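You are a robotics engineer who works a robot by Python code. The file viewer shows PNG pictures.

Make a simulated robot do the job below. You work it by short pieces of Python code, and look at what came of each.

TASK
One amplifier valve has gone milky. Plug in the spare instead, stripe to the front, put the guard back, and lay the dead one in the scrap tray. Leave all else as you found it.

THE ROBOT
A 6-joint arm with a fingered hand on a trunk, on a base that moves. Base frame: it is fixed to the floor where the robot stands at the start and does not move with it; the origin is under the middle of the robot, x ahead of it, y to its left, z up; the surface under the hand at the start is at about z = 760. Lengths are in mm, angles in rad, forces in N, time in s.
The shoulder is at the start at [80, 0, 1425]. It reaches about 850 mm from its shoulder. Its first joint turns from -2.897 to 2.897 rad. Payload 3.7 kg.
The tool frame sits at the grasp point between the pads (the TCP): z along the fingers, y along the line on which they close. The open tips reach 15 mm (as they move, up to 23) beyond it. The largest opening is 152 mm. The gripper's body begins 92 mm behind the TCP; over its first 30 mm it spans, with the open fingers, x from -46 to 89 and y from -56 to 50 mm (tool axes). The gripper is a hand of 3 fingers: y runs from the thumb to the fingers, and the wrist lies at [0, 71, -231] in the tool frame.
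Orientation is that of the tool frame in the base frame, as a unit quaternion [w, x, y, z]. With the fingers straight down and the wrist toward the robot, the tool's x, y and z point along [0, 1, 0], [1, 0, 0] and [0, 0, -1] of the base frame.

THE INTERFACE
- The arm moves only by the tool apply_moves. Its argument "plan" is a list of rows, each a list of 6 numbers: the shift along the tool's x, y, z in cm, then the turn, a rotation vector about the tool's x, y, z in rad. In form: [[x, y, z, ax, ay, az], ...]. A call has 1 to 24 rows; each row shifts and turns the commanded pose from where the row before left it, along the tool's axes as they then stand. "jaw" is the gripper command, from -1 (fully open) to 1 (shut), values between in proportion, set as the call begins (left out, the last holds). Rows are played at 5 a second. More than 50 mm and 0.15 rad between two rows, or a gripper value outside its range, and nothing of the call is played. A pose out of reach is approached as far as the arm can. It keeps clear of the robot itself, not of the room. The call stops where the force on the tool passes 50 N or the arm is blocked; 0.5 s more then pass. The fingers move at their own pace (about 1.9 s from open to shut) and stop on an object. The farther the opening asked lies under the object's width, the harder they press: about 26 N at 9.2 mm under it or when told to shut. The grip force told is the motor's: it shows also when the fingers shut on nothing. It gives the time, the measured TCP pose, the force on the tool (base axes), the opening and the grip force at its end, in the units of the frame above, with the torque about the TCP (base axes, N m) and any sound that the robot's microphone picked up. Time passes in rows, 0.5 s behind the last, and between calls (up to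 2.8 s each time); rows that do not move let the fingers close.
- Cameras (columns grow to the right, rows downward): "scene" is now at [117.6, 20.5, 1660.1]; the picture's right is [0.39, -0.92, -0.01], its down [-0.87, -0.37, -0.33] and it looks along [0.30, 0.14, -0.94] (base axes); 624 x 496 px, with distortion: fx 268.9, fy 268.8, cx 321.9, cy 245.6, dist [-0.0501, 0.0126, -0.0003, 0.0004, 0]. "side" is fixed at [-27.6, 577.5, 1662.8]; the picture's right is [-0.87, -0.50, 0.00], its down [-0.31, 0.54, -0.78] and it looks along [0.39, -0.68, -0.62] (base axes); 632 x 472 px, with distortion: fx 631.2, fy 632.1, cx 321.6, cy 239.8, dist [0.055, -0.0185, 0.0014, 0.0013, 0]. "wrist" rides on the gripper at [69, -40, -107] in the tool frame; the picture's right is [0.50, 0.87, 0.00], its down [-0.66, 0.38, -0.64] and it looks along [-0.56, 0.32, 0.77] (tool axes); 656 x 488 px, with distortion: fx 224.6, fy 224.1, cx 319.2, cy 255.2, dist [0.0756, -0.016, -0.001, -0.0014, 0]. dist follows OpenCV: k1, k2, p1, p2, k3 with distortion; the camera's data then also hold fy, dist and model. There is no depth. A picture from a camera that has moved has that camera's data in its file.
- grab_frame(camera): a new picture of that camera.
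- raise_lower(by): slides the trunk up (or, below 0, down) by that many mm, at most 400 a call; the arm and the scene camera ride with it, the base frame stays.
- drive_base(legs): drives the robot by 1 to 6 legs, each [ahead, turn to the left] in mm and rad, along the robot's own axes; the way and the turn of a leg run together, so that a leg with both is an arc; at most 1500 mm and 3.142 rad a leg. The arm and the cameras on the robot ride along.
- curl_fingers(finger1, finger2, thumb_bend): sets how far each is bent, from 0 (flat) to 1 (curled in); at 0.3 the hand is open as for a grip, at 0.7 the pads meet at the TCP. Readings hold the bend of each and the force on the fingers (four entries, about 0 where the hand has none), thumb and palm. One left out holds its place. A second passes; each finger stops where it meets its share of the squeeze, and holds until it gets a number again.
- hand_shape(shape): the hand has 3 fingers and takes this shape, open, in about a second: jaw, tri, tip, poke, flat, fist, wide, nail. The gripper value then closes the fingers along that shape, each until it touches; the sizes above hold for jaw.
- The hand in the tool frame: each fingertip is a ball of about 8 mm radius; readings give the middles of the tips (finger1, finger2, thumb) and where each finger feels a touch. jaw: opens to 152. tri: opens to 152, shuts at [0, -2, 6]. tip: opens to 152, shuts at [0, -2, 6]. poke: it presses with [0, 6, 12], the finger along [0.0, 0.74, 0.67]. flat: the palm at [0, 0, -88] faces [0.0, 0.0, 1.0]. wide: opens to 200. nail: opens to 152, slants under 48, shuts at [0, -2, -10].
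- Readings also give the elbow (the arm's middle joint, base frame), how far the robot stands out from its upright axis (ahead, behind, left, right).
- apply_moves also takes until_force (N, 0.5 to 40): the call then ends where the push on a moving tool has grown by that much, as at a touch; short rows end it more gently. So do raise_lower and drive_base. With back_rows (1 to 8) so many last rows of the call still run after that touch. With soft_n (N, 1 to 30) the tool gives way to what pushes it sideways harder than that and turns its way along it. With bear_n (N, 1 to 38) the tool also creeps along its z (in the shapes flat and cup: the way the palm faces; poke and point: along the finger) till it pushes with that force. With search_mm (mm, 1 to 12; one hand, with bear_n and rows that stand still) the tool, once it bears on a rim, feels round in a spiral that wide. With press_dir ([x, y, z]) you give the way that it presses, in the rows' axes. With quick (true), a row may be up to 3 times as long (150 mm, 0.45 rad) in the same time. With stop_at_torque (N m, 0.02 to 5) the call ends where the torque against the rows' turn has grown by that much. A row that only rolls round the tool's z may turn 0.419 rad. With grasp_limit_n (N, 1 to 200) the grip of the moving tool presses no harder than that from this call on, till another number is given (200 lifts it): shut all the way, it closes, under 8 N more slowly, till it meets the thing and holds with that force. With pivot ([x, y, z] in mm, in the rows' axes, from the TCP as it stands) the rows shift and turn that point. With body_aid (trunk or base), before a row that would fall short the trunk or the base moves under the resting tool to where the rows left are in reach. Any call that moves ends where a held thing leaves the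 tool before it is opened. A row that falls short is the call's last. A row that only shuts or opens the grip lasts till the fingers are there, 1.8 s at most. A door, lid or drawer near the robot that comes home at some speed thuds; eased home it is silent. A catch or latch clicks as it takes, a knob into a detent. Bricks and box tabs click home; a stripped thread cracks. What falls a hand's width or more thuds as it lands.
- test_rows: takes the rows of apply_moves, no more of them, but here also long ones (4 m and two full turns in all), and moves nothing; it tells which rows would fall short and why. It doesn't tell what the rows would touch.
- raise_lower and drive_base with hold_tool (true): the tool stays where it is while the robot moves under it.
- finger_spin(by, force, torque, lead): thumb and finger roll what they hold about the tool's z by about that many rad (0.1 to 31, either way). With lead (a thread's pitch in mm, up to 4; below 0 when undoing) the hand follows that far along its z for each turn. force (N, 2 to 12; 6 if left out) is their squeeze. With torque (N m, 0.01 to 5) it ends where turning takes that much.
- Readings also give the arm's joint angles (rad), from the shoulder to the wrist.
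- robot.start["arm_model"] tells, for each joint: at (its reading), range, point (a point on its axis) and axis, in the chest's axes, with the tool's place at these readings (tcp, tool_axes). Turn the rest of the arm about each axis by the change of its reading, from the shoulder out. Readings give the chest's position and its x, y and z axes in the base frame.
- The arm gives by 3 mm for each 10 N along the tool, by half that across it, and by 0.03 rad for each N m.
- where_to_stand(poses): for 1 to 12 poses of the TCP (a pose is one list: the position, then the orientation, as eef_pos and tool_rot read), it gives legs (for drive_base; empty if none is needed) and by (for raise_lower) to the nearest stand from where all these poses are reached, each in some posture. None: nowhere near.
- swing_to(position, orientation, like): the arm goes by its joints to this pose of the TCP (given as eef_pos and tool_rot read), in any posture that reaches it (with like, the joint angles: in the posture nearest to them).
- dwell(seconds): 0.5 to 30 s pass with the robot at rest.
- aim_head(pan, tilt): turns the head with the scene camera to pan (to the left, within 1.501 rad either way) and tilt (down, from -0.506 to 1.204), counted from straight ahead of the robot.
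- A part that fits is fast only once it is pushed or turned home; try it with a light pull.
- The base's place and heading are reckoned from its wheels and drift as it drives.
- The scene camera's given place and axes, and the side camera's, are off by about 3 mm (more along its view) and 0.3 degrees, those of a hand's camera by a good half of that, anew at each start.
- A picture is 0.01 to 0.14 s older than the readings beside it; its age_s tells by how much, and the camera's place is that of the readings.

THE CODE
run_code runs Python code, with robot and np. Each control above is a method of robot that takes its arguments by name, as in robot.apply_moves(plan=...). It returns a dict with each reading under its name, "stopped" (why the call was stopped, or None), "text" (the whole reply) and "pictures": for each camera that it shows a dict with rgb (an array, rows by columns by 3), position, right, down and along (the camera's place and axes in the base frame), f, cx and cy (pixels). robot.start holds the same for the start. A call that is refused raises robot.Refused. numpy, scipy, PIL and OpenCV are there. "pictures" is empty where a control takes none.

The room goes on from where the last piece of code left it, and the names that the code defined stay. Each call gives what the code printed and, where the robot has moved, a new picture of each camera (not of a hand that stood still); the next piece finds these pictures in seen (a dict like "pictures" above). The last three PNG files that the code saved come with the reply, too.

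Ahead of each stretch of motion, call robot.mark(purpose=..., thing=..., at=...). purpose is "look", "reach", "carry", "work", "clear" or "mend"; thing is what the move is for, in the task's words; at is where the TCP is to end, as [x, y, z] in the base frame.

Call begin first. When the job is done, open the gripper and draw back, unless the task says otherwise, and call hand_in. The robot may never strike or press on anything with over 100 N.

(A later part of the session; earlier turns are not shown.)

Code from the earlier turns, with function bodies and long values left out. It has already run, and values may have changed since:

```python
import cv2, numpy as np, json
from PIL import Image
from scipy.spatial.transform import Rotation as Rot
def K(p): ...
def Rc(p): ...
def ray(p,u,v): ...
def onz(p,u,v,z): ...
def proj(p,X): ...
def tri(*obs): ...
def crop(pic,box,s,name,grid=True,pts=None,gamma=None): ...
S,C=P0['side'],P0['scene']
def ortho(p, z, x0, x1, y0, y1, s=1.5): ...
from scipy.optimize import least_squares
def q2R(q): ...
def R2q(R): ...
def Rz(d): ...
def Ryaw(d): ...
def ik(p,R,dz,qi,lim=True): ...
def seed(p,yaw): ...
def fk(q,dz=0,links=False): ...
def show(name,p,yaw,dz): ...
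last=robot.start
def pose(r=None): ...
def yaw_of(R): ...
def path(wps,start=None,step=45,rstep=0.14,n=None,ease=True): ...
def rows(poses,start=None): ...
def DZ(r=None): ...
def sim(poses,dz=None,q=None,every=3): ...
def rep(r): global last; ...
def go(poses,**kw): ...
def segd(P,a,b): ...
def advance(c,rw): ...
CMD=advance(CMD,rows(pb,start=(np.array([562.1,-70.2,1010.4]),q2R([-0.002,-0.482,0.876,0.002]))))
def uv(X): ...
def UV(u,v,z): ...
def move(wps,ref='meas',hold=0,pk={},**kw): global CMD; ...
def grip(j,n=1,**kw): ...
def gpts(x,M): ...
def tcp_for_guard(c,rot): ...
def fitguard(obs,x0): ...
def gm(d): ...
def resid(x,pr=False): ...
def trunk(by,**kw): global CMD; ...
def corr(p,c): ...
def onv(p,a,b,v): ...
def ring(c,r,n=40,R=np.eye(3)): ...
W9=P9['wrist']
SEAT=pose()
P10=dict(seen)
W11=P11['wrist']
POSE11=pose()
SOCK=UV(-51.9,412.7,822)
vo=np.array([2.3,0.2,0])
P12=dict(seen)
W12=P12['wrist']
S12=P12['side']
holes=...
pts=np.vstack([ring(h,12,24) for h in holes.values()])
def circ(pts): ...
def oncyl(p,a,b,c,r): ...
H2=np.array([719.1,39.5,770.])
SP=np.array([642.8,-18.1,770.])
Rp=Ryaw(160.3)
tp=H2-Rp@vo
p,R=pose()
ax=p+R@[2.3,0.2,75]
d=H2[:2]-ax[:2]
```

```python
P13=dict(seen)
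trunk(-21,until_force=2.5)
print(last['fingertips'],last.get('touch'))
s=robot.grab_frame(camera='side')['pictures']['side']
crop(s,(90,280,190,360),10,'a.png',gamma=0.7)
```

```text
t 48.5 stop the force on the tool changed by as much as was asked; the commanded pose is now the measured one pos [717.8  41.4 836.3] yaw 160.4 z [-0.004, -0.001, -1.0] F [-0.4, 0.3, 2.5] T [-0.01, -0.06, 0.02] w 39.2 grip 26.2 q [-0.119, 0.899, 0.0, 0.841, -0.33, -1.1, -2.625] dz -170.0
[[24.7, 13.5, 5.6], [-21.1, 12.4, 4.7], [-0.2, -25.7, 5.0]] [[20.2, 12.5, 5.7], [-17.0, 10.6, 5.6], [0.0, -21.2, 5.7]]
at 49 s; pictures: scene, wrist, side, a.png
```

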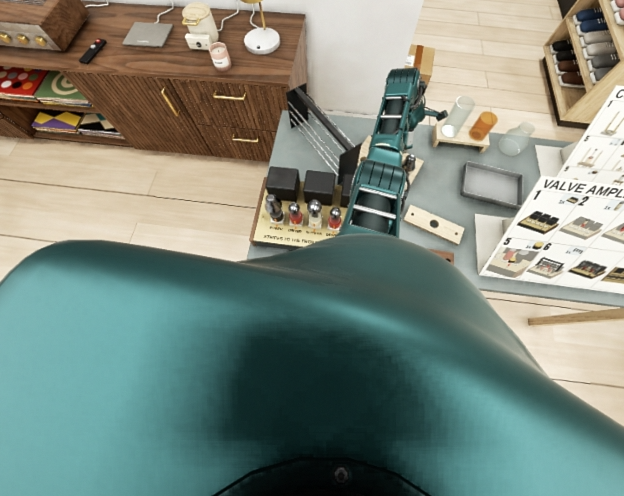

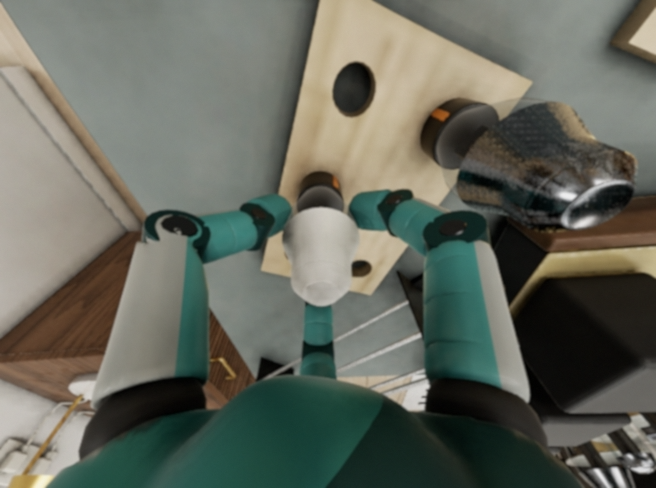

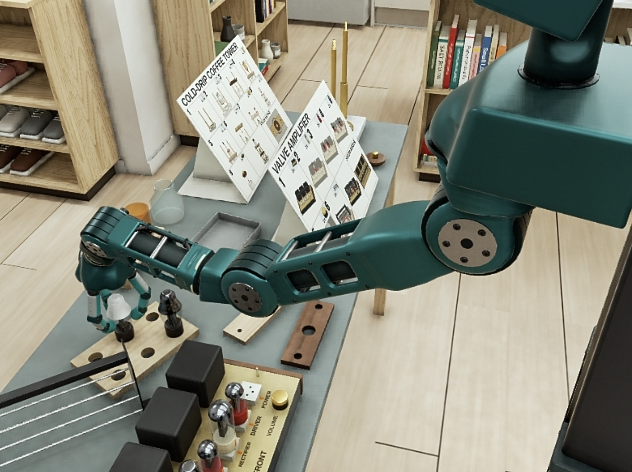

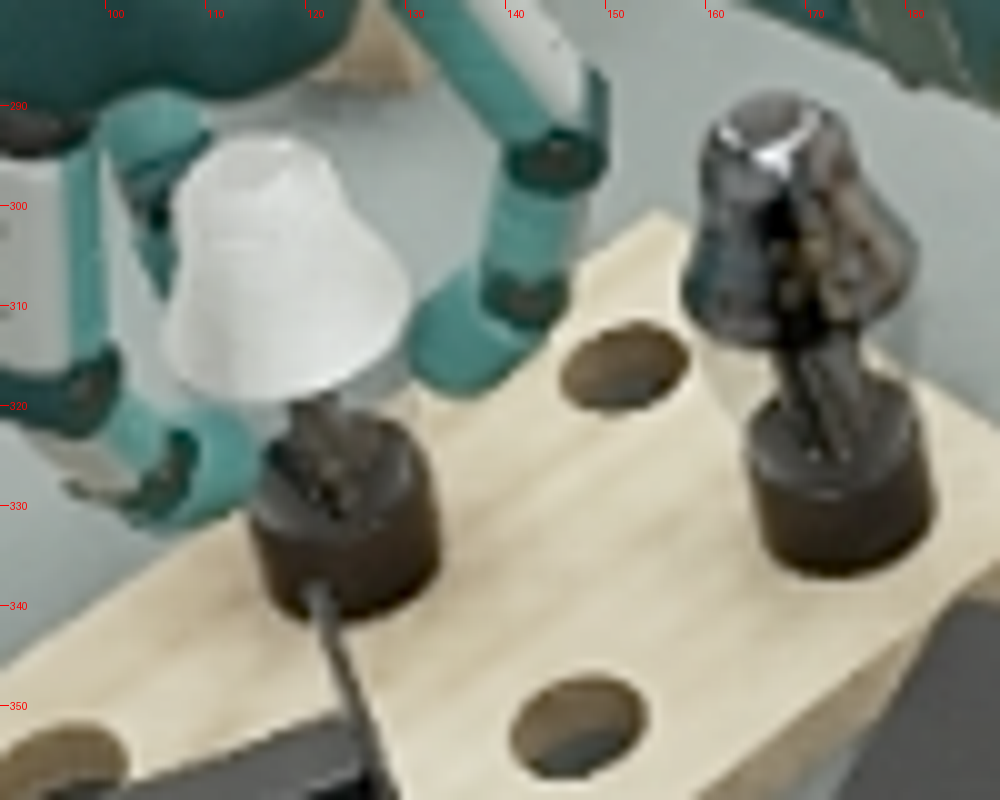

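```python
P14=dict(seen);W14=P14['wrist'];DEADPOS=pose()[0]+pose()[1]@[2.3,0.2,66]
print('dead at',DEADPOS)
camt=np.array([69,-40,-107.])
def swing_check(qa,qb,dz,r=42,n=13):
    tp=np.array([[0.866*r,0.5*r,6],[-0.866*r,0.5*r,6],[0,-r,6]])
    for s in np.linspace(0,1,n):
        p,R,L=fk(qa+(qb-qa)*s,dz,True);T=p+tp@R.T
        print(round(s,2),p.round(),round(yaw_of(R)),R[:,2],'tip z',T[:,2].round(),'cam',(p+R@camt).round(),'elbow z',L[2][2].round())
qa,e=ik(np.array([712,40,925.]),Ryaw(150),-170,np.array(last['joint angles']));print(qa,e)
tg=SP+[0,0,140];qb,e=ik(tg,Ryaw(-108),-170,seed(tg,-108));print(qb,e)
swing_check(qa,qb,-170)
print(ik(SP+[0,0,66],Ryaw(-108),-170,qb))
print('glass',tri((S,111,217),(C,441,144)),tri((S,136,209),(C,461,156)))
```

```text
dead at [716.55  39.26 770.31]
[-0.14  0.95  0.    1.06 -0.42 -1.42 -2.54] 8.574011320564975e-13
[ 0.16  0.84  0.    1.25  0.73 -1.85  2.01] 3.3595610819974083e-13
0.0 [712.  40. 925.] 150 [ 0.  0. -1.] tip z [919. 919. 919.] cam [ 712.  -40. 1032.] elbow z 1080.0
0.08 [725.  74. 925.] 133 [ 0.11  0.27 -0.96] tip z [912. 932. 914.] cam [ 691.  -28. 1004.] elbow z 1077.0
0.17 [743.  97. 936.] 114 [ 0.27  0.47 -0.84] tip z [922. 954. 918.] cam [674.  -7. 983.] elbow z 1075.0
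0.25 [765. 105. 953.] 93 [ 0.45  0.56 -0.7 ] tip z [943. 977. 926.] cam [665.  20. 973.] elbow z 1072.0
0.33 [786.  98. 970.] 69 [ 0.62  0.55 -0.56] tip z [967. 996. 935.] cam [663.  46. 973.] elbow z 1069.0
0.42 [802.  79. 981.] 43 [ 0.77  0.44 -0.47] tip z [ 989. 1003.  942.] cam [669.  69. 982.] elbow z 1066.0
0.5 [809.  51. 983.] 16 [ 0.85  0.28 -0.44] tip z [1001.  998.  943.] cam [680.  82. 996.] elbow z 1063.0
0.58 [806.  20. 976.] -11 [ 0.87  0.1  -0.48] tip z [1000.  981.  938.] cam [ 695.   85. 1012.] elbow z 1061.0
0.67 [790.  -7. 961.] -35 [ 0.81 -0.05 -0.59] tip z [987. 957. 929.] cam [ 710.   78. 1026.] elbow z 1058.0
0.75 [764. -26. 942.] -57 [ 0.67 -0.15 -0.72] tip z [966. 931. 917.] cam [ 723.   63. 1033.] elbow z 1055.0
0.83 [728. -34. 924.] -76 [ 0.48 -0.18 -0.86] tip z [940. 910. 907.] cam [ 730.   42. 1034.] elbow z 1053.0
0.92 [687. -31. 912.] -93 [ 0.24 -0.12 -0.96] tip z [918. 900. 902.] cam [ 730.   19. 1028.] elbow z 1050.0
1.0 [643. -18. 910.] -108 [-0.  0. -1.] tip z [904. 904. 904.] cam [ 721.   -1. 1017.] elbow z 1047.0
(array([ 0.16,  0.77,  0.  ,  1.1 ,  0.7 , -1.68,  1.86]), np.float64(2.8505197103820544e-13))
glass (array([ 857.05, -102.38,  907.68]), [2.976061009837641, 2.9760610098374656]) (array([ 880.43, -189.65,  863.41]), [1.049749075381178, 1.0497490753812666])
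at 49 s; pictures: none, as the robot has not moved
```

```python
robot.mark(purpose='clear',thing='milky valve',at=[713,40,928])
grip(0.16,n=1)
p,R=pose()
move([(p+[0,0,55],R),(np.array([713,40,928.]),Ryaw(150))],pk=dict(step=25))
robot.mark(purpose='reach',thing='spare valve',at=[642.8,-18.1,836])
tg=SP+[0,0,150];qb,e=ik(tg,Ryaw(-108),DZ(),seed(tg,-108))
def swing(p,R,q):
    global CMD
    r=rep(robot.swing_to(position=[float(v) for v in p],orientation=R2q(R),like=[float(v) for v in q]));CMD=(np.array(p,float),R);return r
swing(tg,Ryaw(-108),qb)
```

```text
t 49.9 stop None pos [719.1  40.  837.1] yaw 160.4 z [-0.003, 0.0, -1.0] F [-0.8, -0.1, -0.3] T [-0.02, 0.02, -0.05] w 64.6 grip 0.1 q [-0.119, 0.899, 0.0, 0.84, -0.33, -1.096, -2.625] dz -170.0
   tips [[34.5, 20.1, 5.7], [-35.2, 20.3, 5.0], [0.3, -39.8, 6.0]] [0.0, 0.0, 0.1, 0.0, 0.0, 0.0] []
t 52.0 stop None pos [712.2  40.2 925.3] yaw 150.0 z [0.014, -0.001, -1.0] F [-0.1, -0.1, -0.1] T [-0.02, -0.01, 0.02] w 64.6 grip 0.0 q [-0.14, 0.941, 0.0, 1.096, -0.417, -1.428, -2.543] dz -170.0
   rows 5 cmd [711.8  41.5 927.2] 150.0 snd []
t 57.5 stop None pos [641.8 -19.4 919.9] yaw 252.2 z [-0.006, -0.001, -1.0] F [0.0, 0.4, 0.0] T [-0.04, 0.0, 0.03] w 64.6 grip 0.0 q [0.162, 0.855, 0.0, 1.255, 0.73, -1.874, 2.026] dz -170.0
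at 58 s; pictures: scene, wrist, side
```

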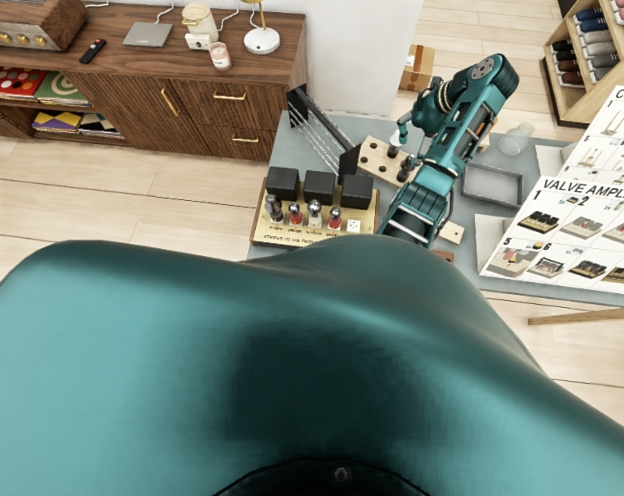

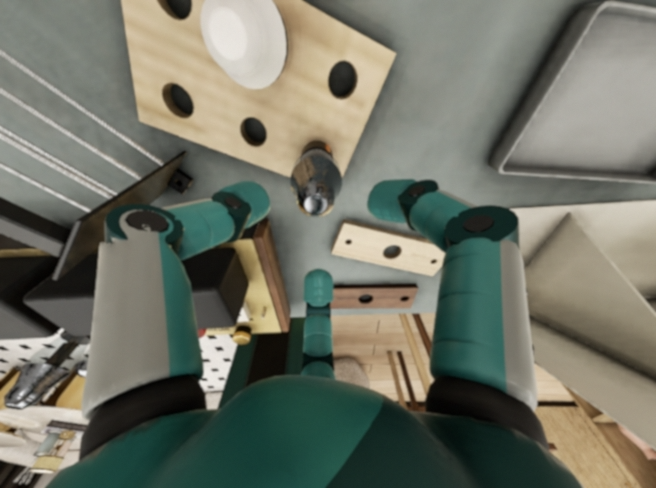

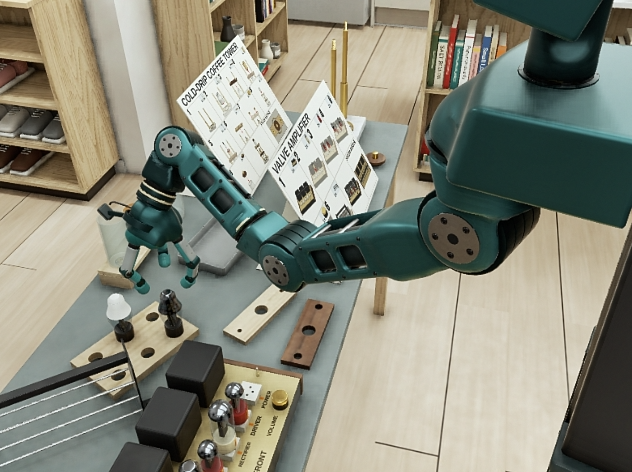

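```python
P15=dict(seen);W15=P15['wrist']
def vrings(c,R=np.eye(3)): 
    z=R[:,2];return np.r_[ring(c,16.7,R=R),ring(c+25*z,16.7,R=R),ring(c+66*z,22.5,R=R),ring(c+105*z,9,20,R=R)]
crop(W15,(280,130,355,225),11,'a.png',pts=proj(W15,vrings(SP)),gamma=0.7)
crop(W14,(410,85,650,240),5,'b.png',pts=proj(W14,vrings(SP)),gamma=0.7)
print('h5',[onz(W15,342.5,79.5,z) for z in (768,770)],'h4',onz(W15,253.5,131.5,770))
print('top',tri((W15,314,204.5),(W14,596,205),(W12,533,157.5),(W11,84,219)))
```

```text
h5 [array([711.03, -24.87, 768.  ]), array([711.11, -24.69, 770.  ])] h4 [653.61  51.47 770.  ]
top (array([644.5 , -16.84, 879.46]), [3.0219825205775988, 0.6547205682093659, 1.7272648283743388, 1.236584036985336])
at 58 s; pictures: a.png, b.png
```

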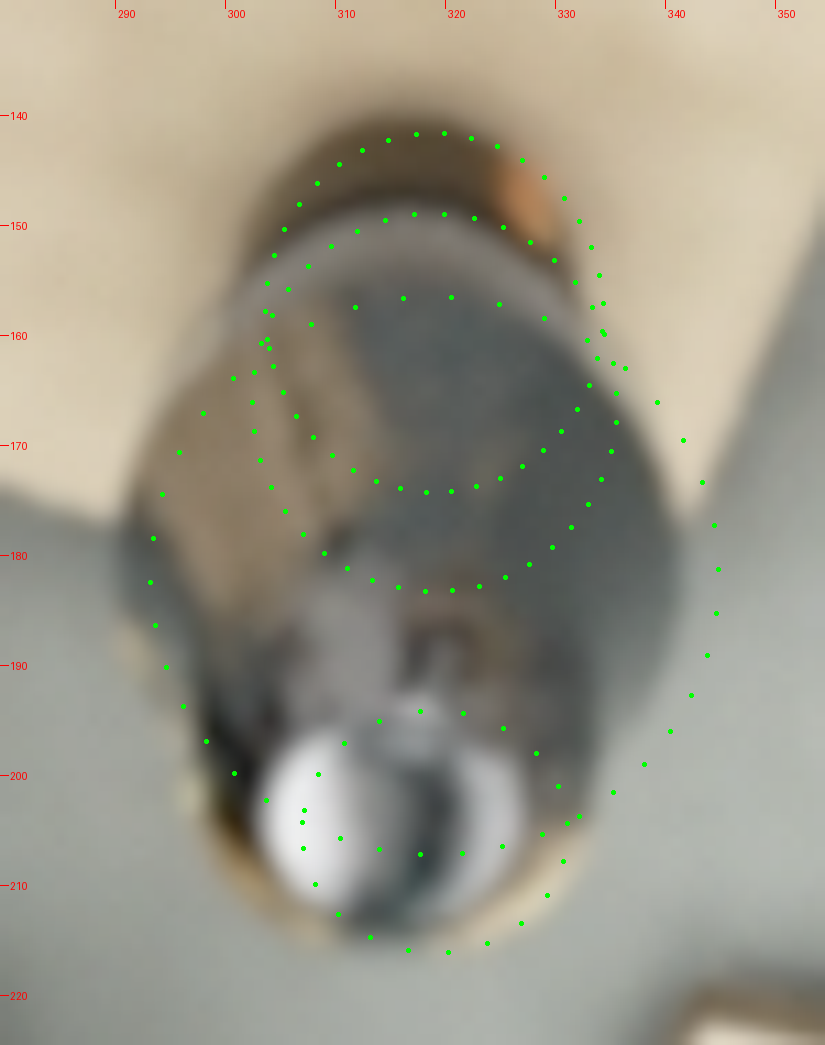

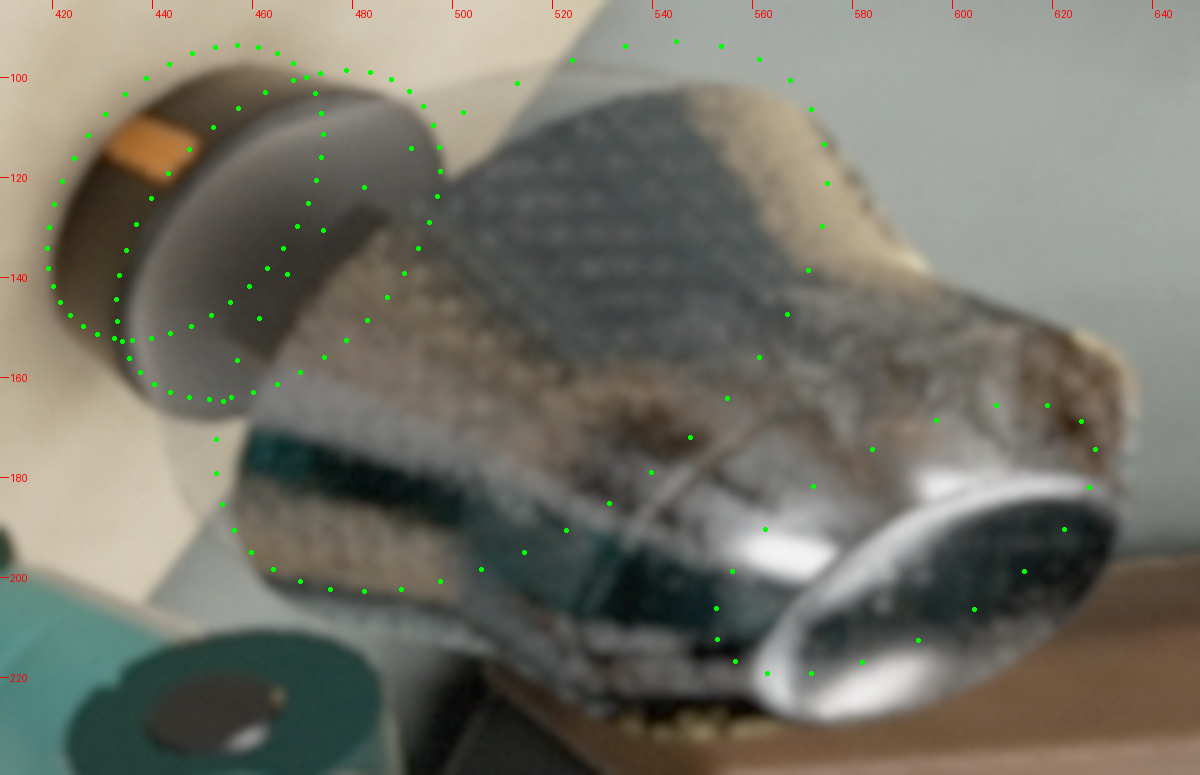

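```python
SP=np.array([644.5,-16.3,770.])
robot.mark(purpose='reach',thing='spare valve',at=[644.5,-16.3,836])
move([(SP+[0,0,120],Ryaw(-108)),(SP+[0,0,66.5],Ryaw(-108))],pk=dict(step=18))
w=robot.grab_frame(camera='wrist')['pictures']['wrist'];W16=w;POSE16=pose()
a=Image.fromarray(W9['rgb']).crop((265,155,375,315)).resize((660,960),Image.BICUBIC)
b=Image.fromarray(w['rgb']).crop((265,155,375,315)).resize((660,960),Image.BICUBIC)
im=Image.new('RGB',(1320,960));im.paste(a,(0,0));im.paste(b,(660,0));im.save('a.png')
```

```text
t 59.7 stop None pos [646.1 -15.8 836.9] yaw 252.1 z [0.001, 0.004, -1.0] F [-0.1, 0.1, -0.3] T [0.04, 0.0, 0.0] w 64.6 grip 0.1 q [0.157, 0.785, 0.0, 1.073, 0.7, -1.676, 1.861] dz -170.0
   rows 6 cmd [646.  -14.9 836.6] 251.8 snd []
at 60 s; pictures: scene, wrist, side, a.png
```

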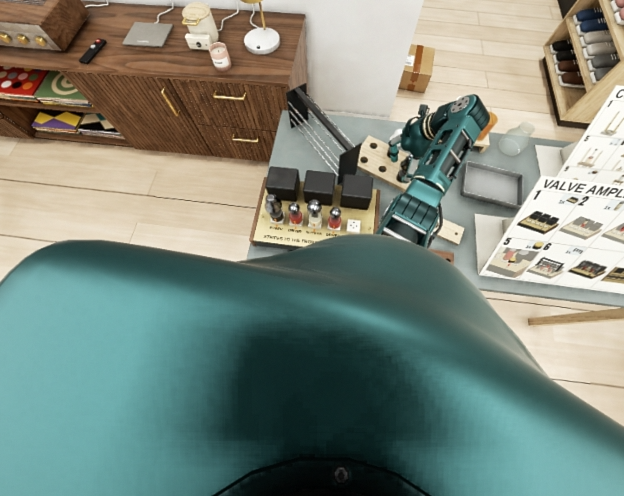

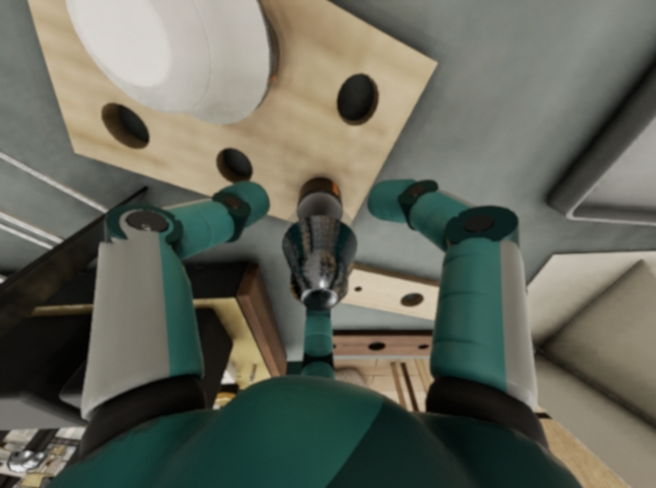

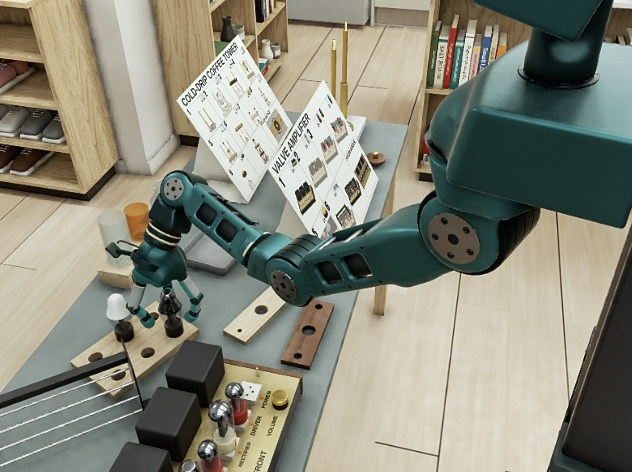

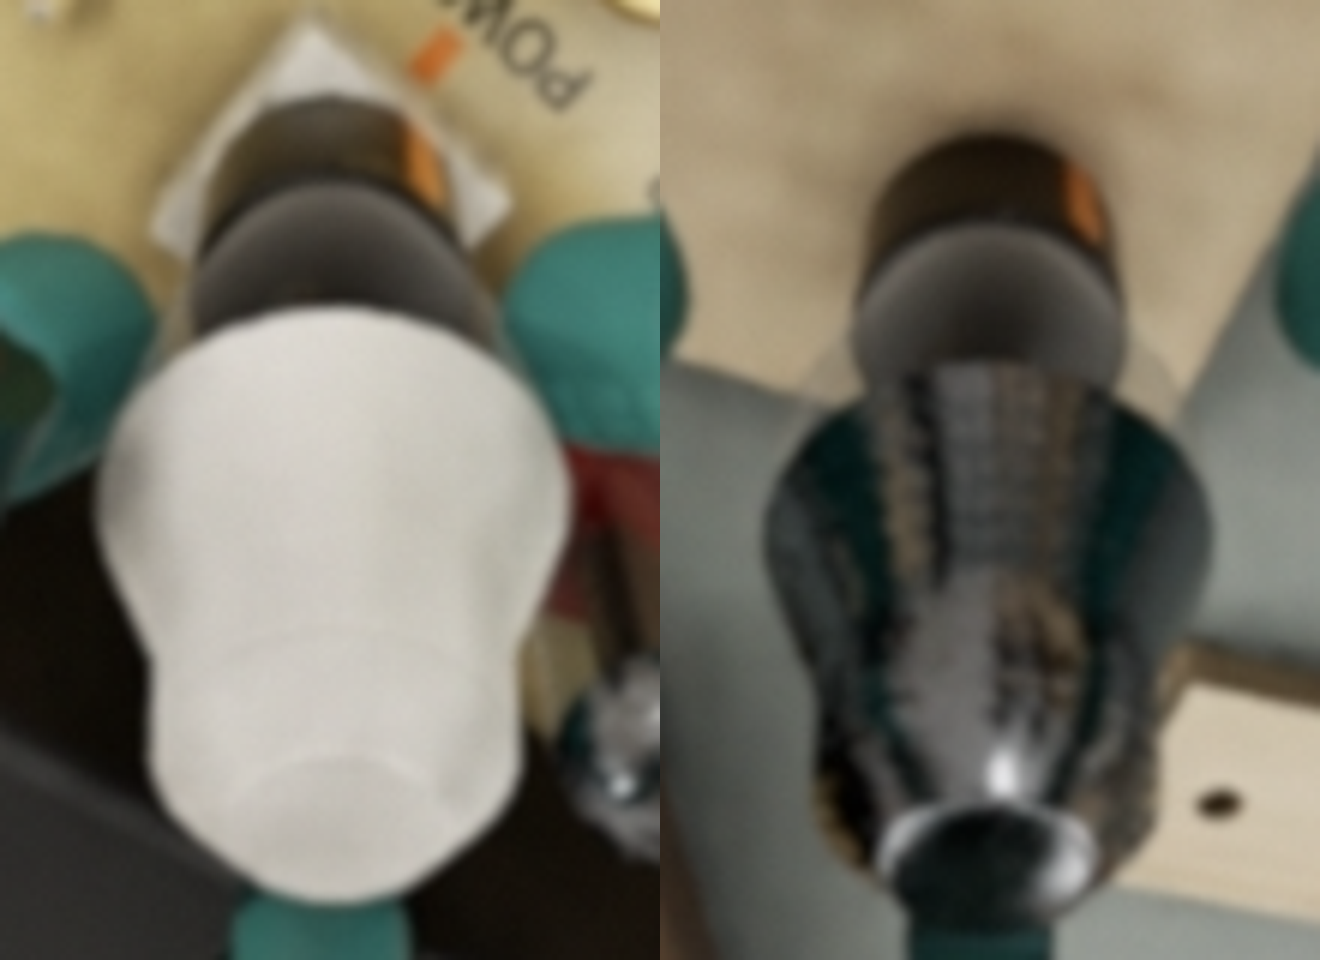

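```python
def edgepts(pic,c,r0,r1,angs,sign=1):
    # sub-pixel strongest edge along rays from image point c
    g=cv2.GaussianBlur(pic['rgb'].astype(np.float32).mean(2),(0,0),0.7);out=[]
    for a in angs:
        d=np.array([np.sin(np.radians(a)),-np.cos(np.radians(a))]);t=np.arange(r0,r1,0.1)
        xy=(np.array(c)+t[:,None]*d).astype(np.float32)
        v=cv2.remap(g,xy[:,0:1].copy(),xy[:,1:2].copy(),cv2.INTER_CUBIC)[:,0]
        gr=np.convolve(np.gradient(v)*sign,np.ones(11)/11,'same');gr[:6]=gr[-6:]=-1e9;out.append(xy[np.argmax(gr)])
    return np.array(out,float)
def tool_plane(pic,ps,a,b,zt):
    p,R=ps;o,d=ray(pic,a,b);o=R.T@(o-p);d=R.T@d;return o+d*(zt-o[2])/d[2]
def fitc(pts,r):
    pts=np.array(pts)[:,:2];s=least_squares(lambda c:np.linalg.norm(pts-c,axis=1)-r,[0,0],loss='soft_l1',f_scale=0.3);return s.x,np.abs(s.fun).mean()
def base_in_tool(pic,ps,c,zt=66.3):
    e=edgepts(pic,c,14,27,range(-50,31,8));cb,eb=fitc([tool_plane(pic,ps,*q,zt) for q in e],16.7)
    return cb,eb,e
def stripe_px(pic,box=(322,165,345,200)):
    a=pic['rgb'][box[1]:box[3],box[0]:box[2]].astype(float);m=np.clip(a[...,0]-a[...,2]-50,0,None)*(a[...,0]>a[...,1]*1.2)
    yy,xx=np.mgrid[box[1]:box[3],box[0]:box[2]];return (m*xx).sum()/m.sum(),(m*yy).sum()/m.sum()
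cD,e,eD=base_in_tool(W9,SEAT,(319.5,191));print('dead',cD,e)
cS,e,eS=base_in_tool(W16,POSE16,(320,197),66.9);print('spare',cS,e)
offs=cS-cD+[2.3,0.2];print('spare centre in tool',offs)
crop(W16,(290,165,350,220),14,'a.png',pts=eS)
p,R=pose()
if np.linalg.norm(offs)<5:
    move([(p+R@np.r_[offs,0],R)],pk=dict(n=1),hold=5,jaw=1.0)
    print(last['fingertips'],last.get('touch'),last['finger forces'])
```

```text
dead [-0.42  0.78] 0.12250928862157712
spare [-3.92  1.55] 0.0710179321669535
spare centre in tool [-1.19  0.98]
t 61.4 stop None pos [646.1 -14.9 836. ] yaw 252.1 z [0.001, 0.004, -1.0] F [-0.8, 0.5, 0.4] T [0.02, 0.0, -0.02] w 39.8 grip 25.6 q [0.159, 0.778, 0.0, 1.086, 0.7, -1.679, 1.862] dz -170.0
   rows 6 cmd [644.6 -15.5 836.6] 251.8 snd []
[[23.6, 14.1, 5.4], [-23.9, 14.0, 5.5], [0.5, -25.1, 4.1]] [[20.4, 10.8, 5.5], [-18.4, 13.7, 4.9], [-0.1, -20.3, 4.9]] [20.1, 18.6, 0.0, 0.0, 19.3, 0.1]
at 61 s; pictures: scene, wrist, side, a.png
```

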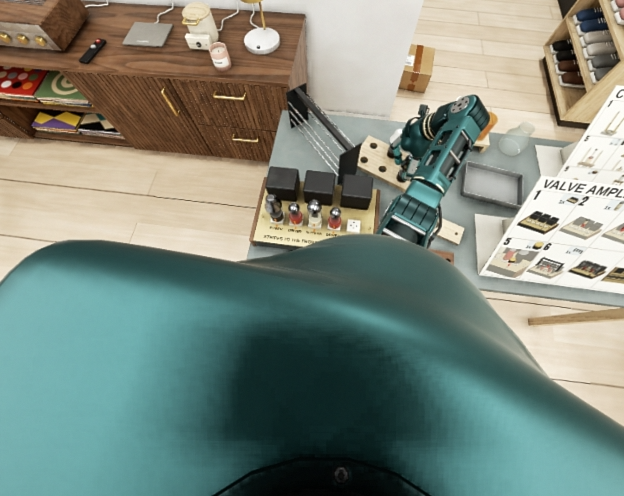

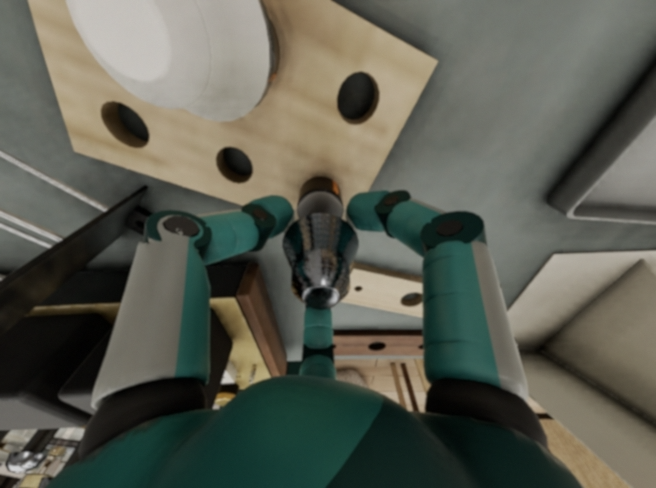

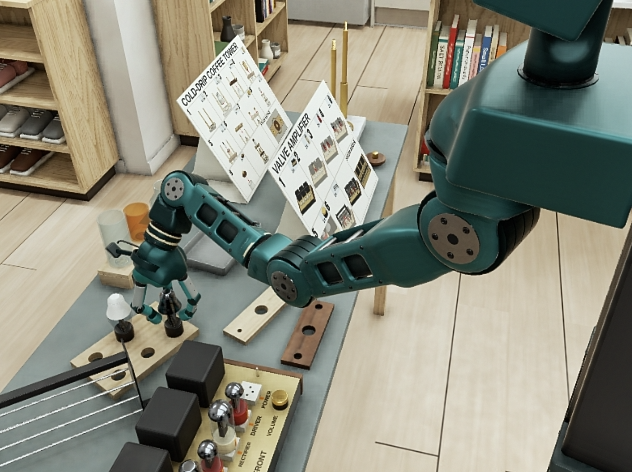

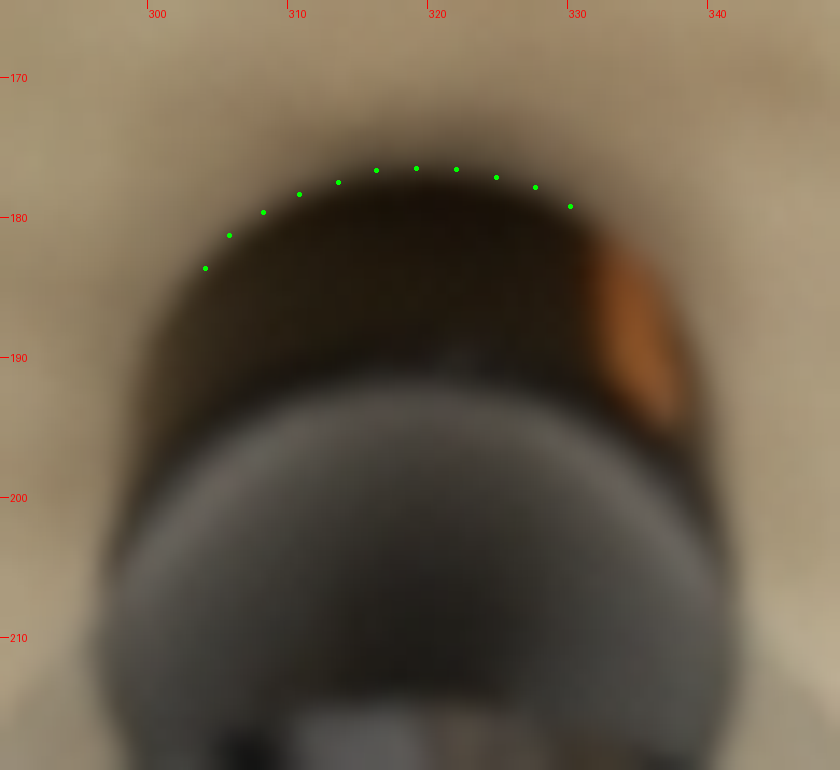

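```python
P17=dict(seen);W17=P17['wrist'];POSE17=pose()
cS,e,eS=base_in_tool(W17,POSE17,(320,197),66.0);print('spare base',cS,e,'dead',cD)
robot.mark(purpose='carry',thing='spare valve',at=[412,60,887])
trunk(190)
tg=np.r_[SOCK[:2]+[6,0],975];qb,e=ik(tg,Ryaw(116),DZ(),seed(tg,116));print(qb,e)
qa=np.array(last['joint angles'])
for s in np.linspace(0,1,16):
    p,R,L=fk(qa+(qb-qa)*s,DZ(),True);print(round(s,2),p.round(),round(yaw_of(R)),R[:,2],'pins',(p+80*R[:,2]).round(),'cam',(p+R@camt).round())
```

```text
spare base [-2.4  2.6] 0.13908941740916736 dead [-0.42  0.78]
t 64.4 stop None pos [ 644.9  -16.1 1027.5] yaw 252.1 z [-0.004, 0.001, -1.0] F [0.0, -0.3, -0.5] T [-0.02, -0.01, -0.01] w 39.8 grip 26.1 q [0.159, 0.766, 0.0, 1.112, 0.696, -1.691, 1.873] dz 20.0
[-0.42  0.08  0.    2.02 -0.77 -1.93 -1.94] 9.571017818910889e-11
0.0 [ 646.  -17. 1028.] -108 [-0. -0. -1.] pins [646. -17. 948.] cam [ 724.   -0. 1135.]
0.07 [ 657.  -22. 1017.] -95 [ 0.15 -0.13 -0.98] pins [669. -32. 939.] cam [ 713.   25. 1129.]
0.13 [ 668.  -21. 1012.] -82 [ 0.3  -0.21 -0.93] pins [692. -38. 938.] cam [ 697.   51. 1120.]
0.2 [ 677.  -15. 1011.] -67 [ 0.45 -0.23 -0.86] pins [713. -34. 942.] cam [ 675.   75. 1110.]
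0.27 [ 682.   -2. 1012.] -51 [ 0.57 -0.21 -0.79] pins [728. -20. 949.] cam [ 649.   95. 1097.]
0.33 [ 683.   15. 1013.] -34 [ 0.67 -0.15 -0.73] pins [736.   2. 955.] cam [ 620.  110. 1083.]
0.4 [ 677.   35. 1014.] -17 [ 0.73 -0.07 -0.68] pins [736.  30. 959.] cam [ 589.  119. 1068.]
0.47 [ 665.   56. 1012.] 1 [ 0.75  0.04 -0.66] pins [725.  59. 959.] cam [ 556.  121. 1054.]
0.53 [ 647.   76. 1008.] 18 [ 0.73  0.14 -0.66] pins [706.  87. 955.] cam [ 524.  117. 1042.]
0.6 [ 623.   93. 1001.] 36 [ 0.68  0.23 -0.7 ] pins [677. 111. 946.] cam [ 494.  107. 1034.]
0.67 [594. 104. 993.] 52 [ 0.6   0.29 -0.75] pins [642. 127. 933.] cam [ 466.   91. 1029.]
0.73 [561. 109. 985.] 67 [ 0.49  0.31 -0.81] pins [601. 134. 919.] cam [ 441.   73. 1030.]
0.8 [526. 107. 977.] 81 [ 0.37  0.29 -0.88] pins [556. 130. 907.] cam [ 419.   52. 1036.]
0.87 [490.  97. 972.] 94 [ 0.24  0.23 -0.94] pins [509. 116. 897.] cam [ 401.   31. 1047.]
0.93 [453.  82. 971.] 105 [ 0.12  0.13 -0.98] pins [463.  92. 892.] cam [ 386.   12. 1062.]
1.0 [418.  60. 975.] 116 [ 0. -0. -1.] pins [418.  60. 895.] cam [ 373.   -6. 1082.]
at 64 s; pictures: scene, wrist, side
```

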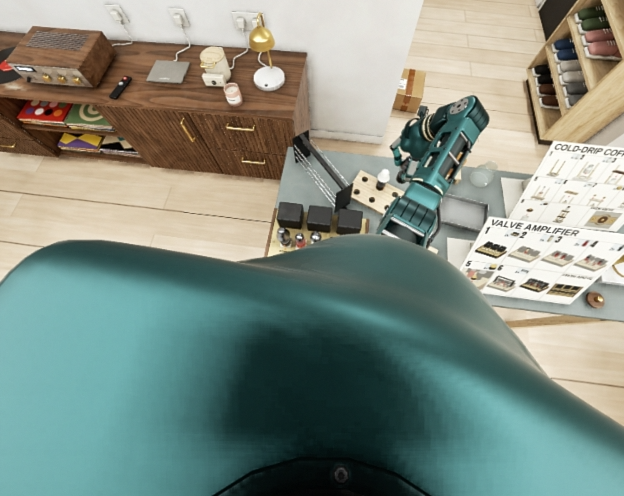

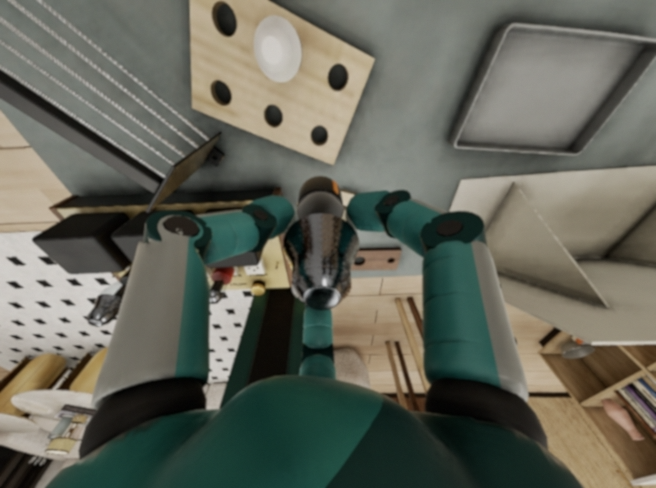

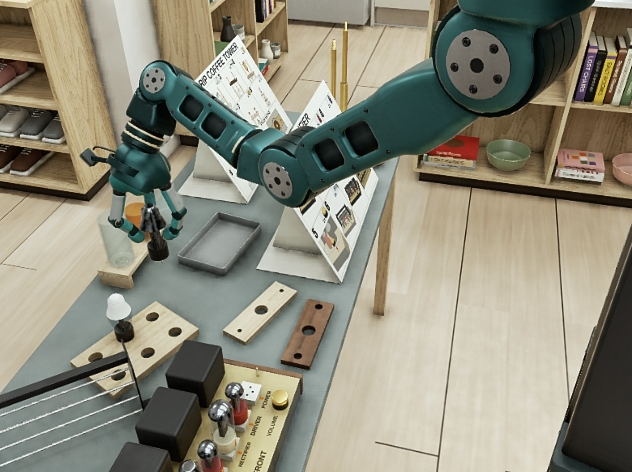

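```python
P18=dict(seen)
tg=np.array([438,55,1018.]);Rt=Rot.from_euler('y',-9,degrees=True).as_matrix()@Ryaw(114)
qb,e=ik(tg,Rt,DZ(),seed(tg,116));print(qb,e,Rt[:,2])
mz=[]
for s in np.linspace(0,1,16):
    p,R,L=fk(qa+(qb-qa)*s,DZ(),True);mz.append((p+80*R[:,2]).round())
print(np.array(mz).tolist())
if e<1 and min(m[2] for m in mz)>925:
    swing(tg,Rt,qb)
    move([(np.r_[SOCK[:2]+[4,0],965],Ryaw(116)),(np.r_[SOCK[:2]+[1,0],922],Ryaw(116))],ref='cmd',pk=dict(step=22))
```

```text
[-0.43  0.09  0.    2.16 -0.84 -1.93 -1.95] 3.3228838834645145e-12 [ 0.16  0.   -0.99]
[[646.0, -17.0, 948.0], [672.0, -34.0, 942.0], [698.0, -41.0, 945.0], [720.0, -38.0, 954.0], [738.0, -25.0, 966.0], [747.0, -4.0, 978.0], [748.0, 23.0, 987.0], [739.0, 52.0, 992.0], [722.0, 80.0, 991.0], [696.0, 103.0, 985.0], [663.0, 118.0, 976.0], [625.0, 125.0, 964.0], [584.0, 121.0, 952.0], [540.0, 108.0, 943.0], [495.0, 85.0, 938.0], [451.0, 55.0, 939.0]]
Traceback (most recent call last):
  File "code49", line 10, in <module>
    swing(tg,Rt,qb)
    ~~~~~^^^^^^^^^^
  File "code44", line 10, in swing
    r=rep(robot.swing_to(position=[float(v) for v in p],orientation=R2q(R),like=[float(v) for v in q]));CMD=(np.array(p,float),R);return r
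          ~~~~~~~~~~~~~~^^^^^^^^^^^^^^^^^^^^^^^^^^^^^^^^^^^^^^^^^^^^^^^^^^^^^^^^^^^^^^^^^^^^^^^^^^^^^^
Refused: it found no way there; nothing moved
at 64 s; pictures: scene, wrist, side
```

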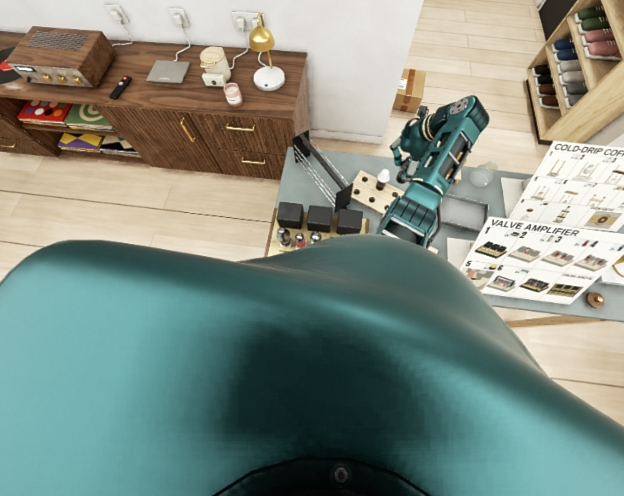

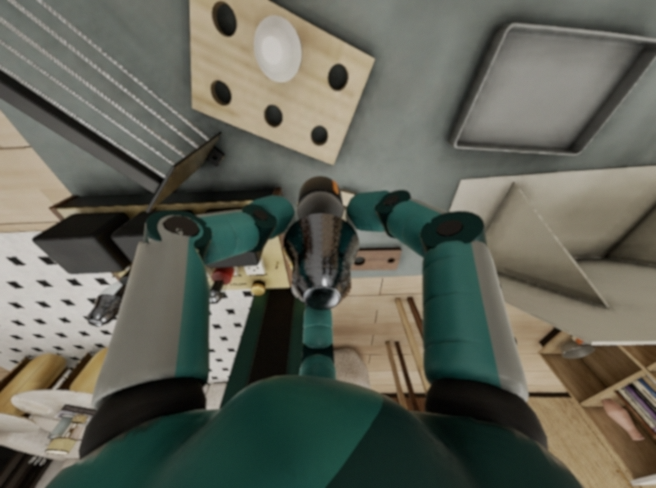

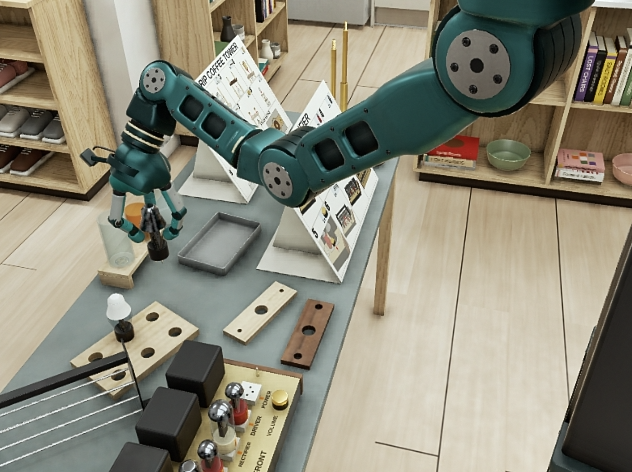

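```python
p0,R0_=CMD;pf,Rf=fk(qa,DZ());dp=p0-pf;dR=Rot.from_matrix(R0_@Rf.T).as_rotvec()
wps=[]
for s in np.linspace(0,1,41)[1:]:
    p,R=fk(qa+(qb-qa)*s,DZ());wps.append((p+dp*(1-s),Rot.from_rotvec(dR*(1-s)).as_matrix()@R))
wps+=[(np.r_[SOCK[:2]+[5,0],968],Ryaw(116)),(np.r_[SOCK[:2]+[1,0],922],Ryaw(116))]
ps=path(wps,start=CMD,step=28,rstep=0.145);rw=rows(ps,start=CMD);print(len(rw))
print(robot.test_rows(plan=rw[:24])['text'])
_=sim(ps,every=4)
```

```text
34
every row is in reach
fingertips at the last pose, as now bent (base frame): [[538.0, 124.0, 1009.0], [579.0, 110.0, 1031.0], [555.0, 82.0, 1005.0]]
0 [ 646.  -19. 1026.] -105 [ 0.15  0.74  0.    1.16  0.68 -1.7   1.82] 0.0
4 [ 671.  -23. 1019.] -80 [ 0.08  0.66  0.    1.28  0.48 -1.73  1.34] 0.0
8 [ 688.   -5. 1027.] -51 [ 0.    0.57  0.    1.41  0.28 -1.76  0.85] 0.0
12 [ 685.   30. 1037.] -17 [-0.08  0.49  0.    1.54  0.08 -1.79  0.35] 0.0
16 [ 657.   71. 1039.] 19 [-0.16  0.4   0.    1.68 -0.13 -1.82 -0.17] 0.0
20 [ 605.   98. 1030.] 54 [-0.24  0.31  0.    1.82 -0.34 -1.85 -0.7 ] 0.0
24 [ 535.   98. 1017.] 85 [-0.32  0.21  0.    1.97 -0.56 -1.89 -1.25] 0.0
28 [ 454.   65. 1016.] 110 [-0.41  0.11  0.    2.13 -0.8  -1.93 -1.83] 0.0
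32 [413.  60. 936.] 116 [-0.43  0.03  0.    1.92 -0.74 -1.83 -1.83] 0.0
33 [413.  60. 922.] 116 [-0.43  0.02  0.    1.88 -0.73 -1.79 -1.8 ] 0.0
at 64 s; pictures: scene, wrist, side
```

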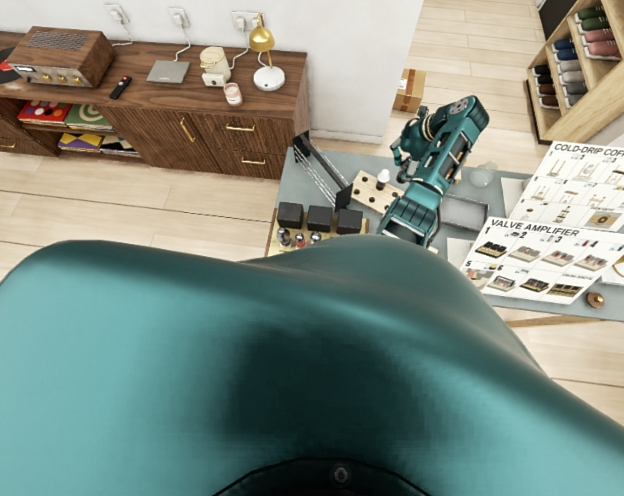

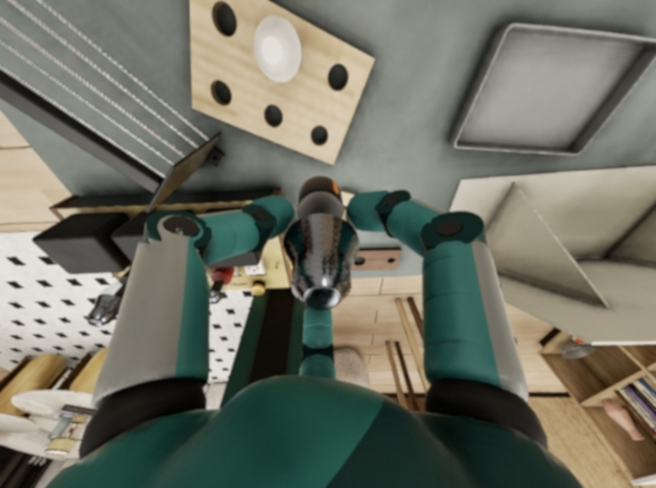

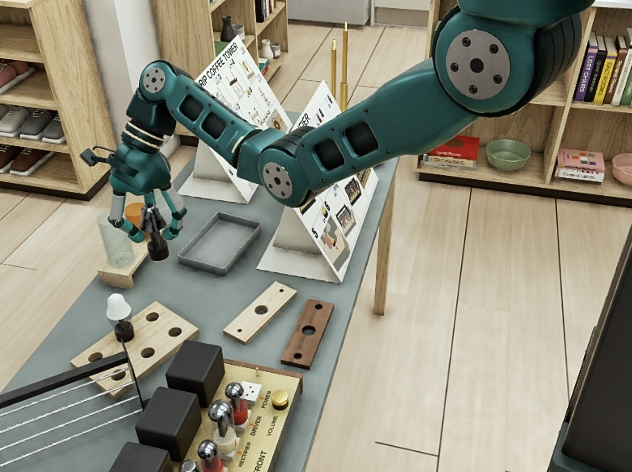

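```python
def stripe_ang(pic,ps,c):
    p,R=ps;a,b=stripe_px(pic);o,d=ray(pic,a,b);o=R.T@(o-p);d=R.T@d
    oo=o[:2]-c;A=d[:2]@d[:2];B=2*oo@d[:2];Cc=oo@oo-17.0**2;t=(-B-np.sqrt(B*B-4*A*Cc))/2/A;X=o+t*d
    return np.degrees(np.arctan2(X[1]-c[1],X[0]-c[0])),X[2],(a,b)
def top_in_tool(pic,ps,c,zt):
    e=edgepts(pic,c,17,28,range(-45,31,8));return fitc([tool_plane(pic,ps,*q,zt) for q in e],16.2)
W18=P18['wrist'];POSE18=pose()
for n,pic,ps_,c in (('dead seated',W9,SEAT,(319.5,191)),('dead out',W11,POSE11,(319.5,191)),('spare gripped',W17,POSE17,(320,197)),('spare lifted',W18,POSE18,(320,197))):
    cb,e,_=base_in_tool(pic,ps_,c,66.2);ct,et=top_in_tool(pic,ps_,(c[0],c[1]+16),41.5)
    print(n,'bottom',cb,round(e,2),'top',ct,round(et,2),'stripe',np.round(stripe_ang(pic,ps_,(cb+ct)/2)[:2],1),np.round(stripe_px(pic),2))
robot.mark(purpose='carry',thing='spare valve',at=[411,59,887])
wps[-1]=(SEAT[0]+SEAT[1]@[2.1,-1.7,0]+[0,0,26],Ryaw(116))
ps=path(wps,start=CMD,step=28,rstep=0.145);rw=rows(ps,start=CMD)
def play(rw,**kw):
    global CMD
    r=rep(robot.apply_moves(plan=rw,**kw));CMD=advance(CMD,rw) if not r['stopped'] else pose(r);return r
r=play(rw[:24])
if not r['stopped']:
    t=robot.test_rows(plan=rw[24:])['text'];print(t.split('\n')[0])
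    if 'would fall short' not in t: play(rw[24:])
print(CMD[0],last['fingertips'])
```

```text
dead seated bottom [-0.39  0.76] 0.12 top [-3.54  2.7 ] 1.22 stripe [18.4 73.5] [335.38 176.12]
dead out bottom [1.34 2.7 ] 0.84 top [-3.02  4.08] 1.04 stripe [ 8.2 55.3] [335.4 182.2]
spare gripped bottom [-2.47  2.64] 0.14 top [-5.81  3.63] 1.69 stripe [16.5 59.8] [335.25 187.48]
spare lifted bottom [-2.49  0.01] 0.13 top [-4.84  2.46] 1.2 stripe [11.6 58.6] [334.96 187.07]
t 70.7 stop None pos [ 550.2  101.2 1019.2] yaw 78.9 z [0.502, 0.273, -0.821] F [0.1, 0.2, -1.3] T [0.03, -0.01, 0.02] w 40.5 grip 25.3 q [-0.304, 0.236, 0.0, 1.937, -0.518, -1.885, -1.141] dz 20.0
every row is in reach
t 73.2 stop None pos [413.3  60.3 913.2] yaw 115.9 z [-0.003, 0.003, -1.0] F [0.3, 0.2, -1.6] T [0.02, 0.02, 0.0] w 40.6 grip 26.5 q [-0.417, 0.021, 0.0, 1.852, -0.721, -1.763, -1.782] dz 20.0
[411.85  58.55 913.31] [[23.6, 14.1, 5.4], [-23.9, 14.0, 5.5], [0.2, -23.7, 4.9]]
at 73 s; pictures: scene, wrist, side
```

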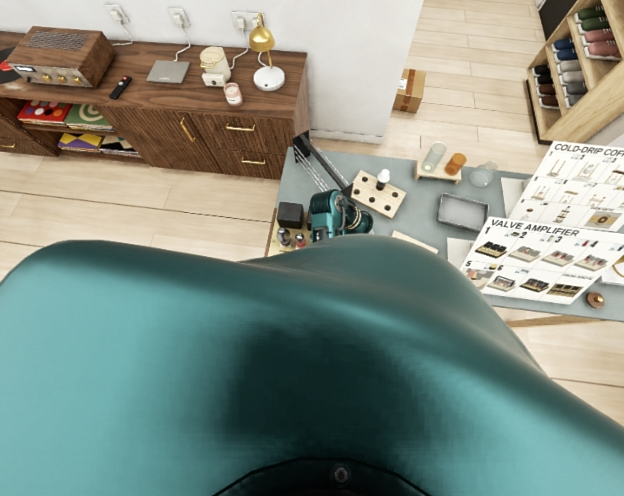

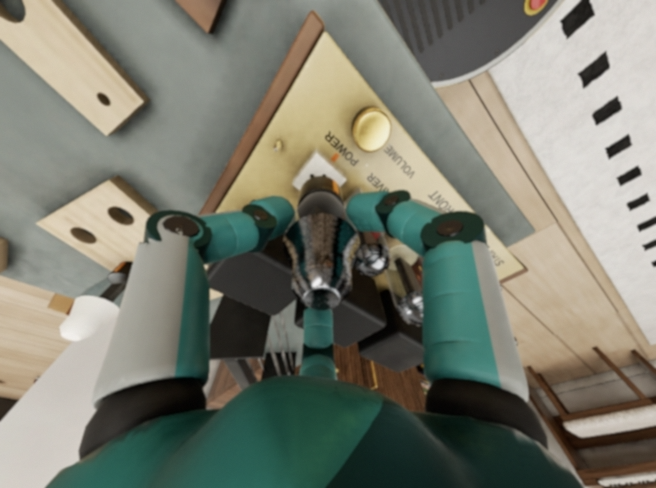

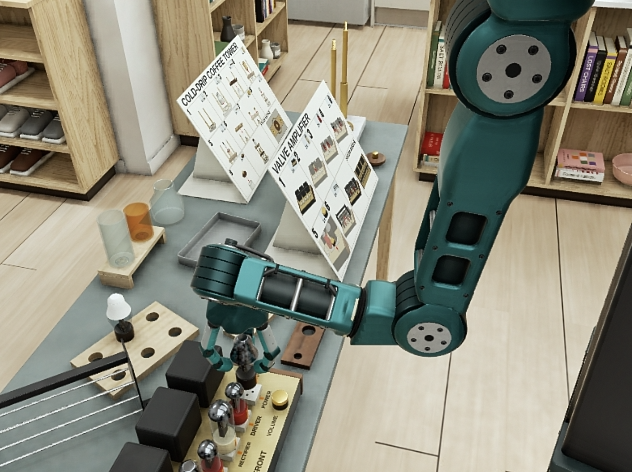

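```python
P19=dict(seen);W19=P19['wrist'];S19=P19['side'];POSE19=pose();W10=P10['wrist']
def sidebyside(pics,box,s,name,gamma=0.7):
    ims=[]
    for i,p in enumerate(pics):
        crop(p,box,s,f'/tmp/_t{i}.jpg',gamma=gamma);ims.append(Image.open(f'/tmp/_t{i}.jpg'))
    im=Image.new('RGB',(sum(i.width for i in ims),ims[0].height));x=0
    for i in ims: im.paste(i,(x,0));x+=i.width
    im.save(name)
sidebyside([W10,W19],(288,148,353,225),11,'a.png')
sidebyside([W18,W19],(278,170,363,318),8,'b.png')
sidebyside([P10['side'],S19],(225,325,270,408),14,'c.png')
```

```text
at 73 s; pictures: a.png, b.png, c.png
```

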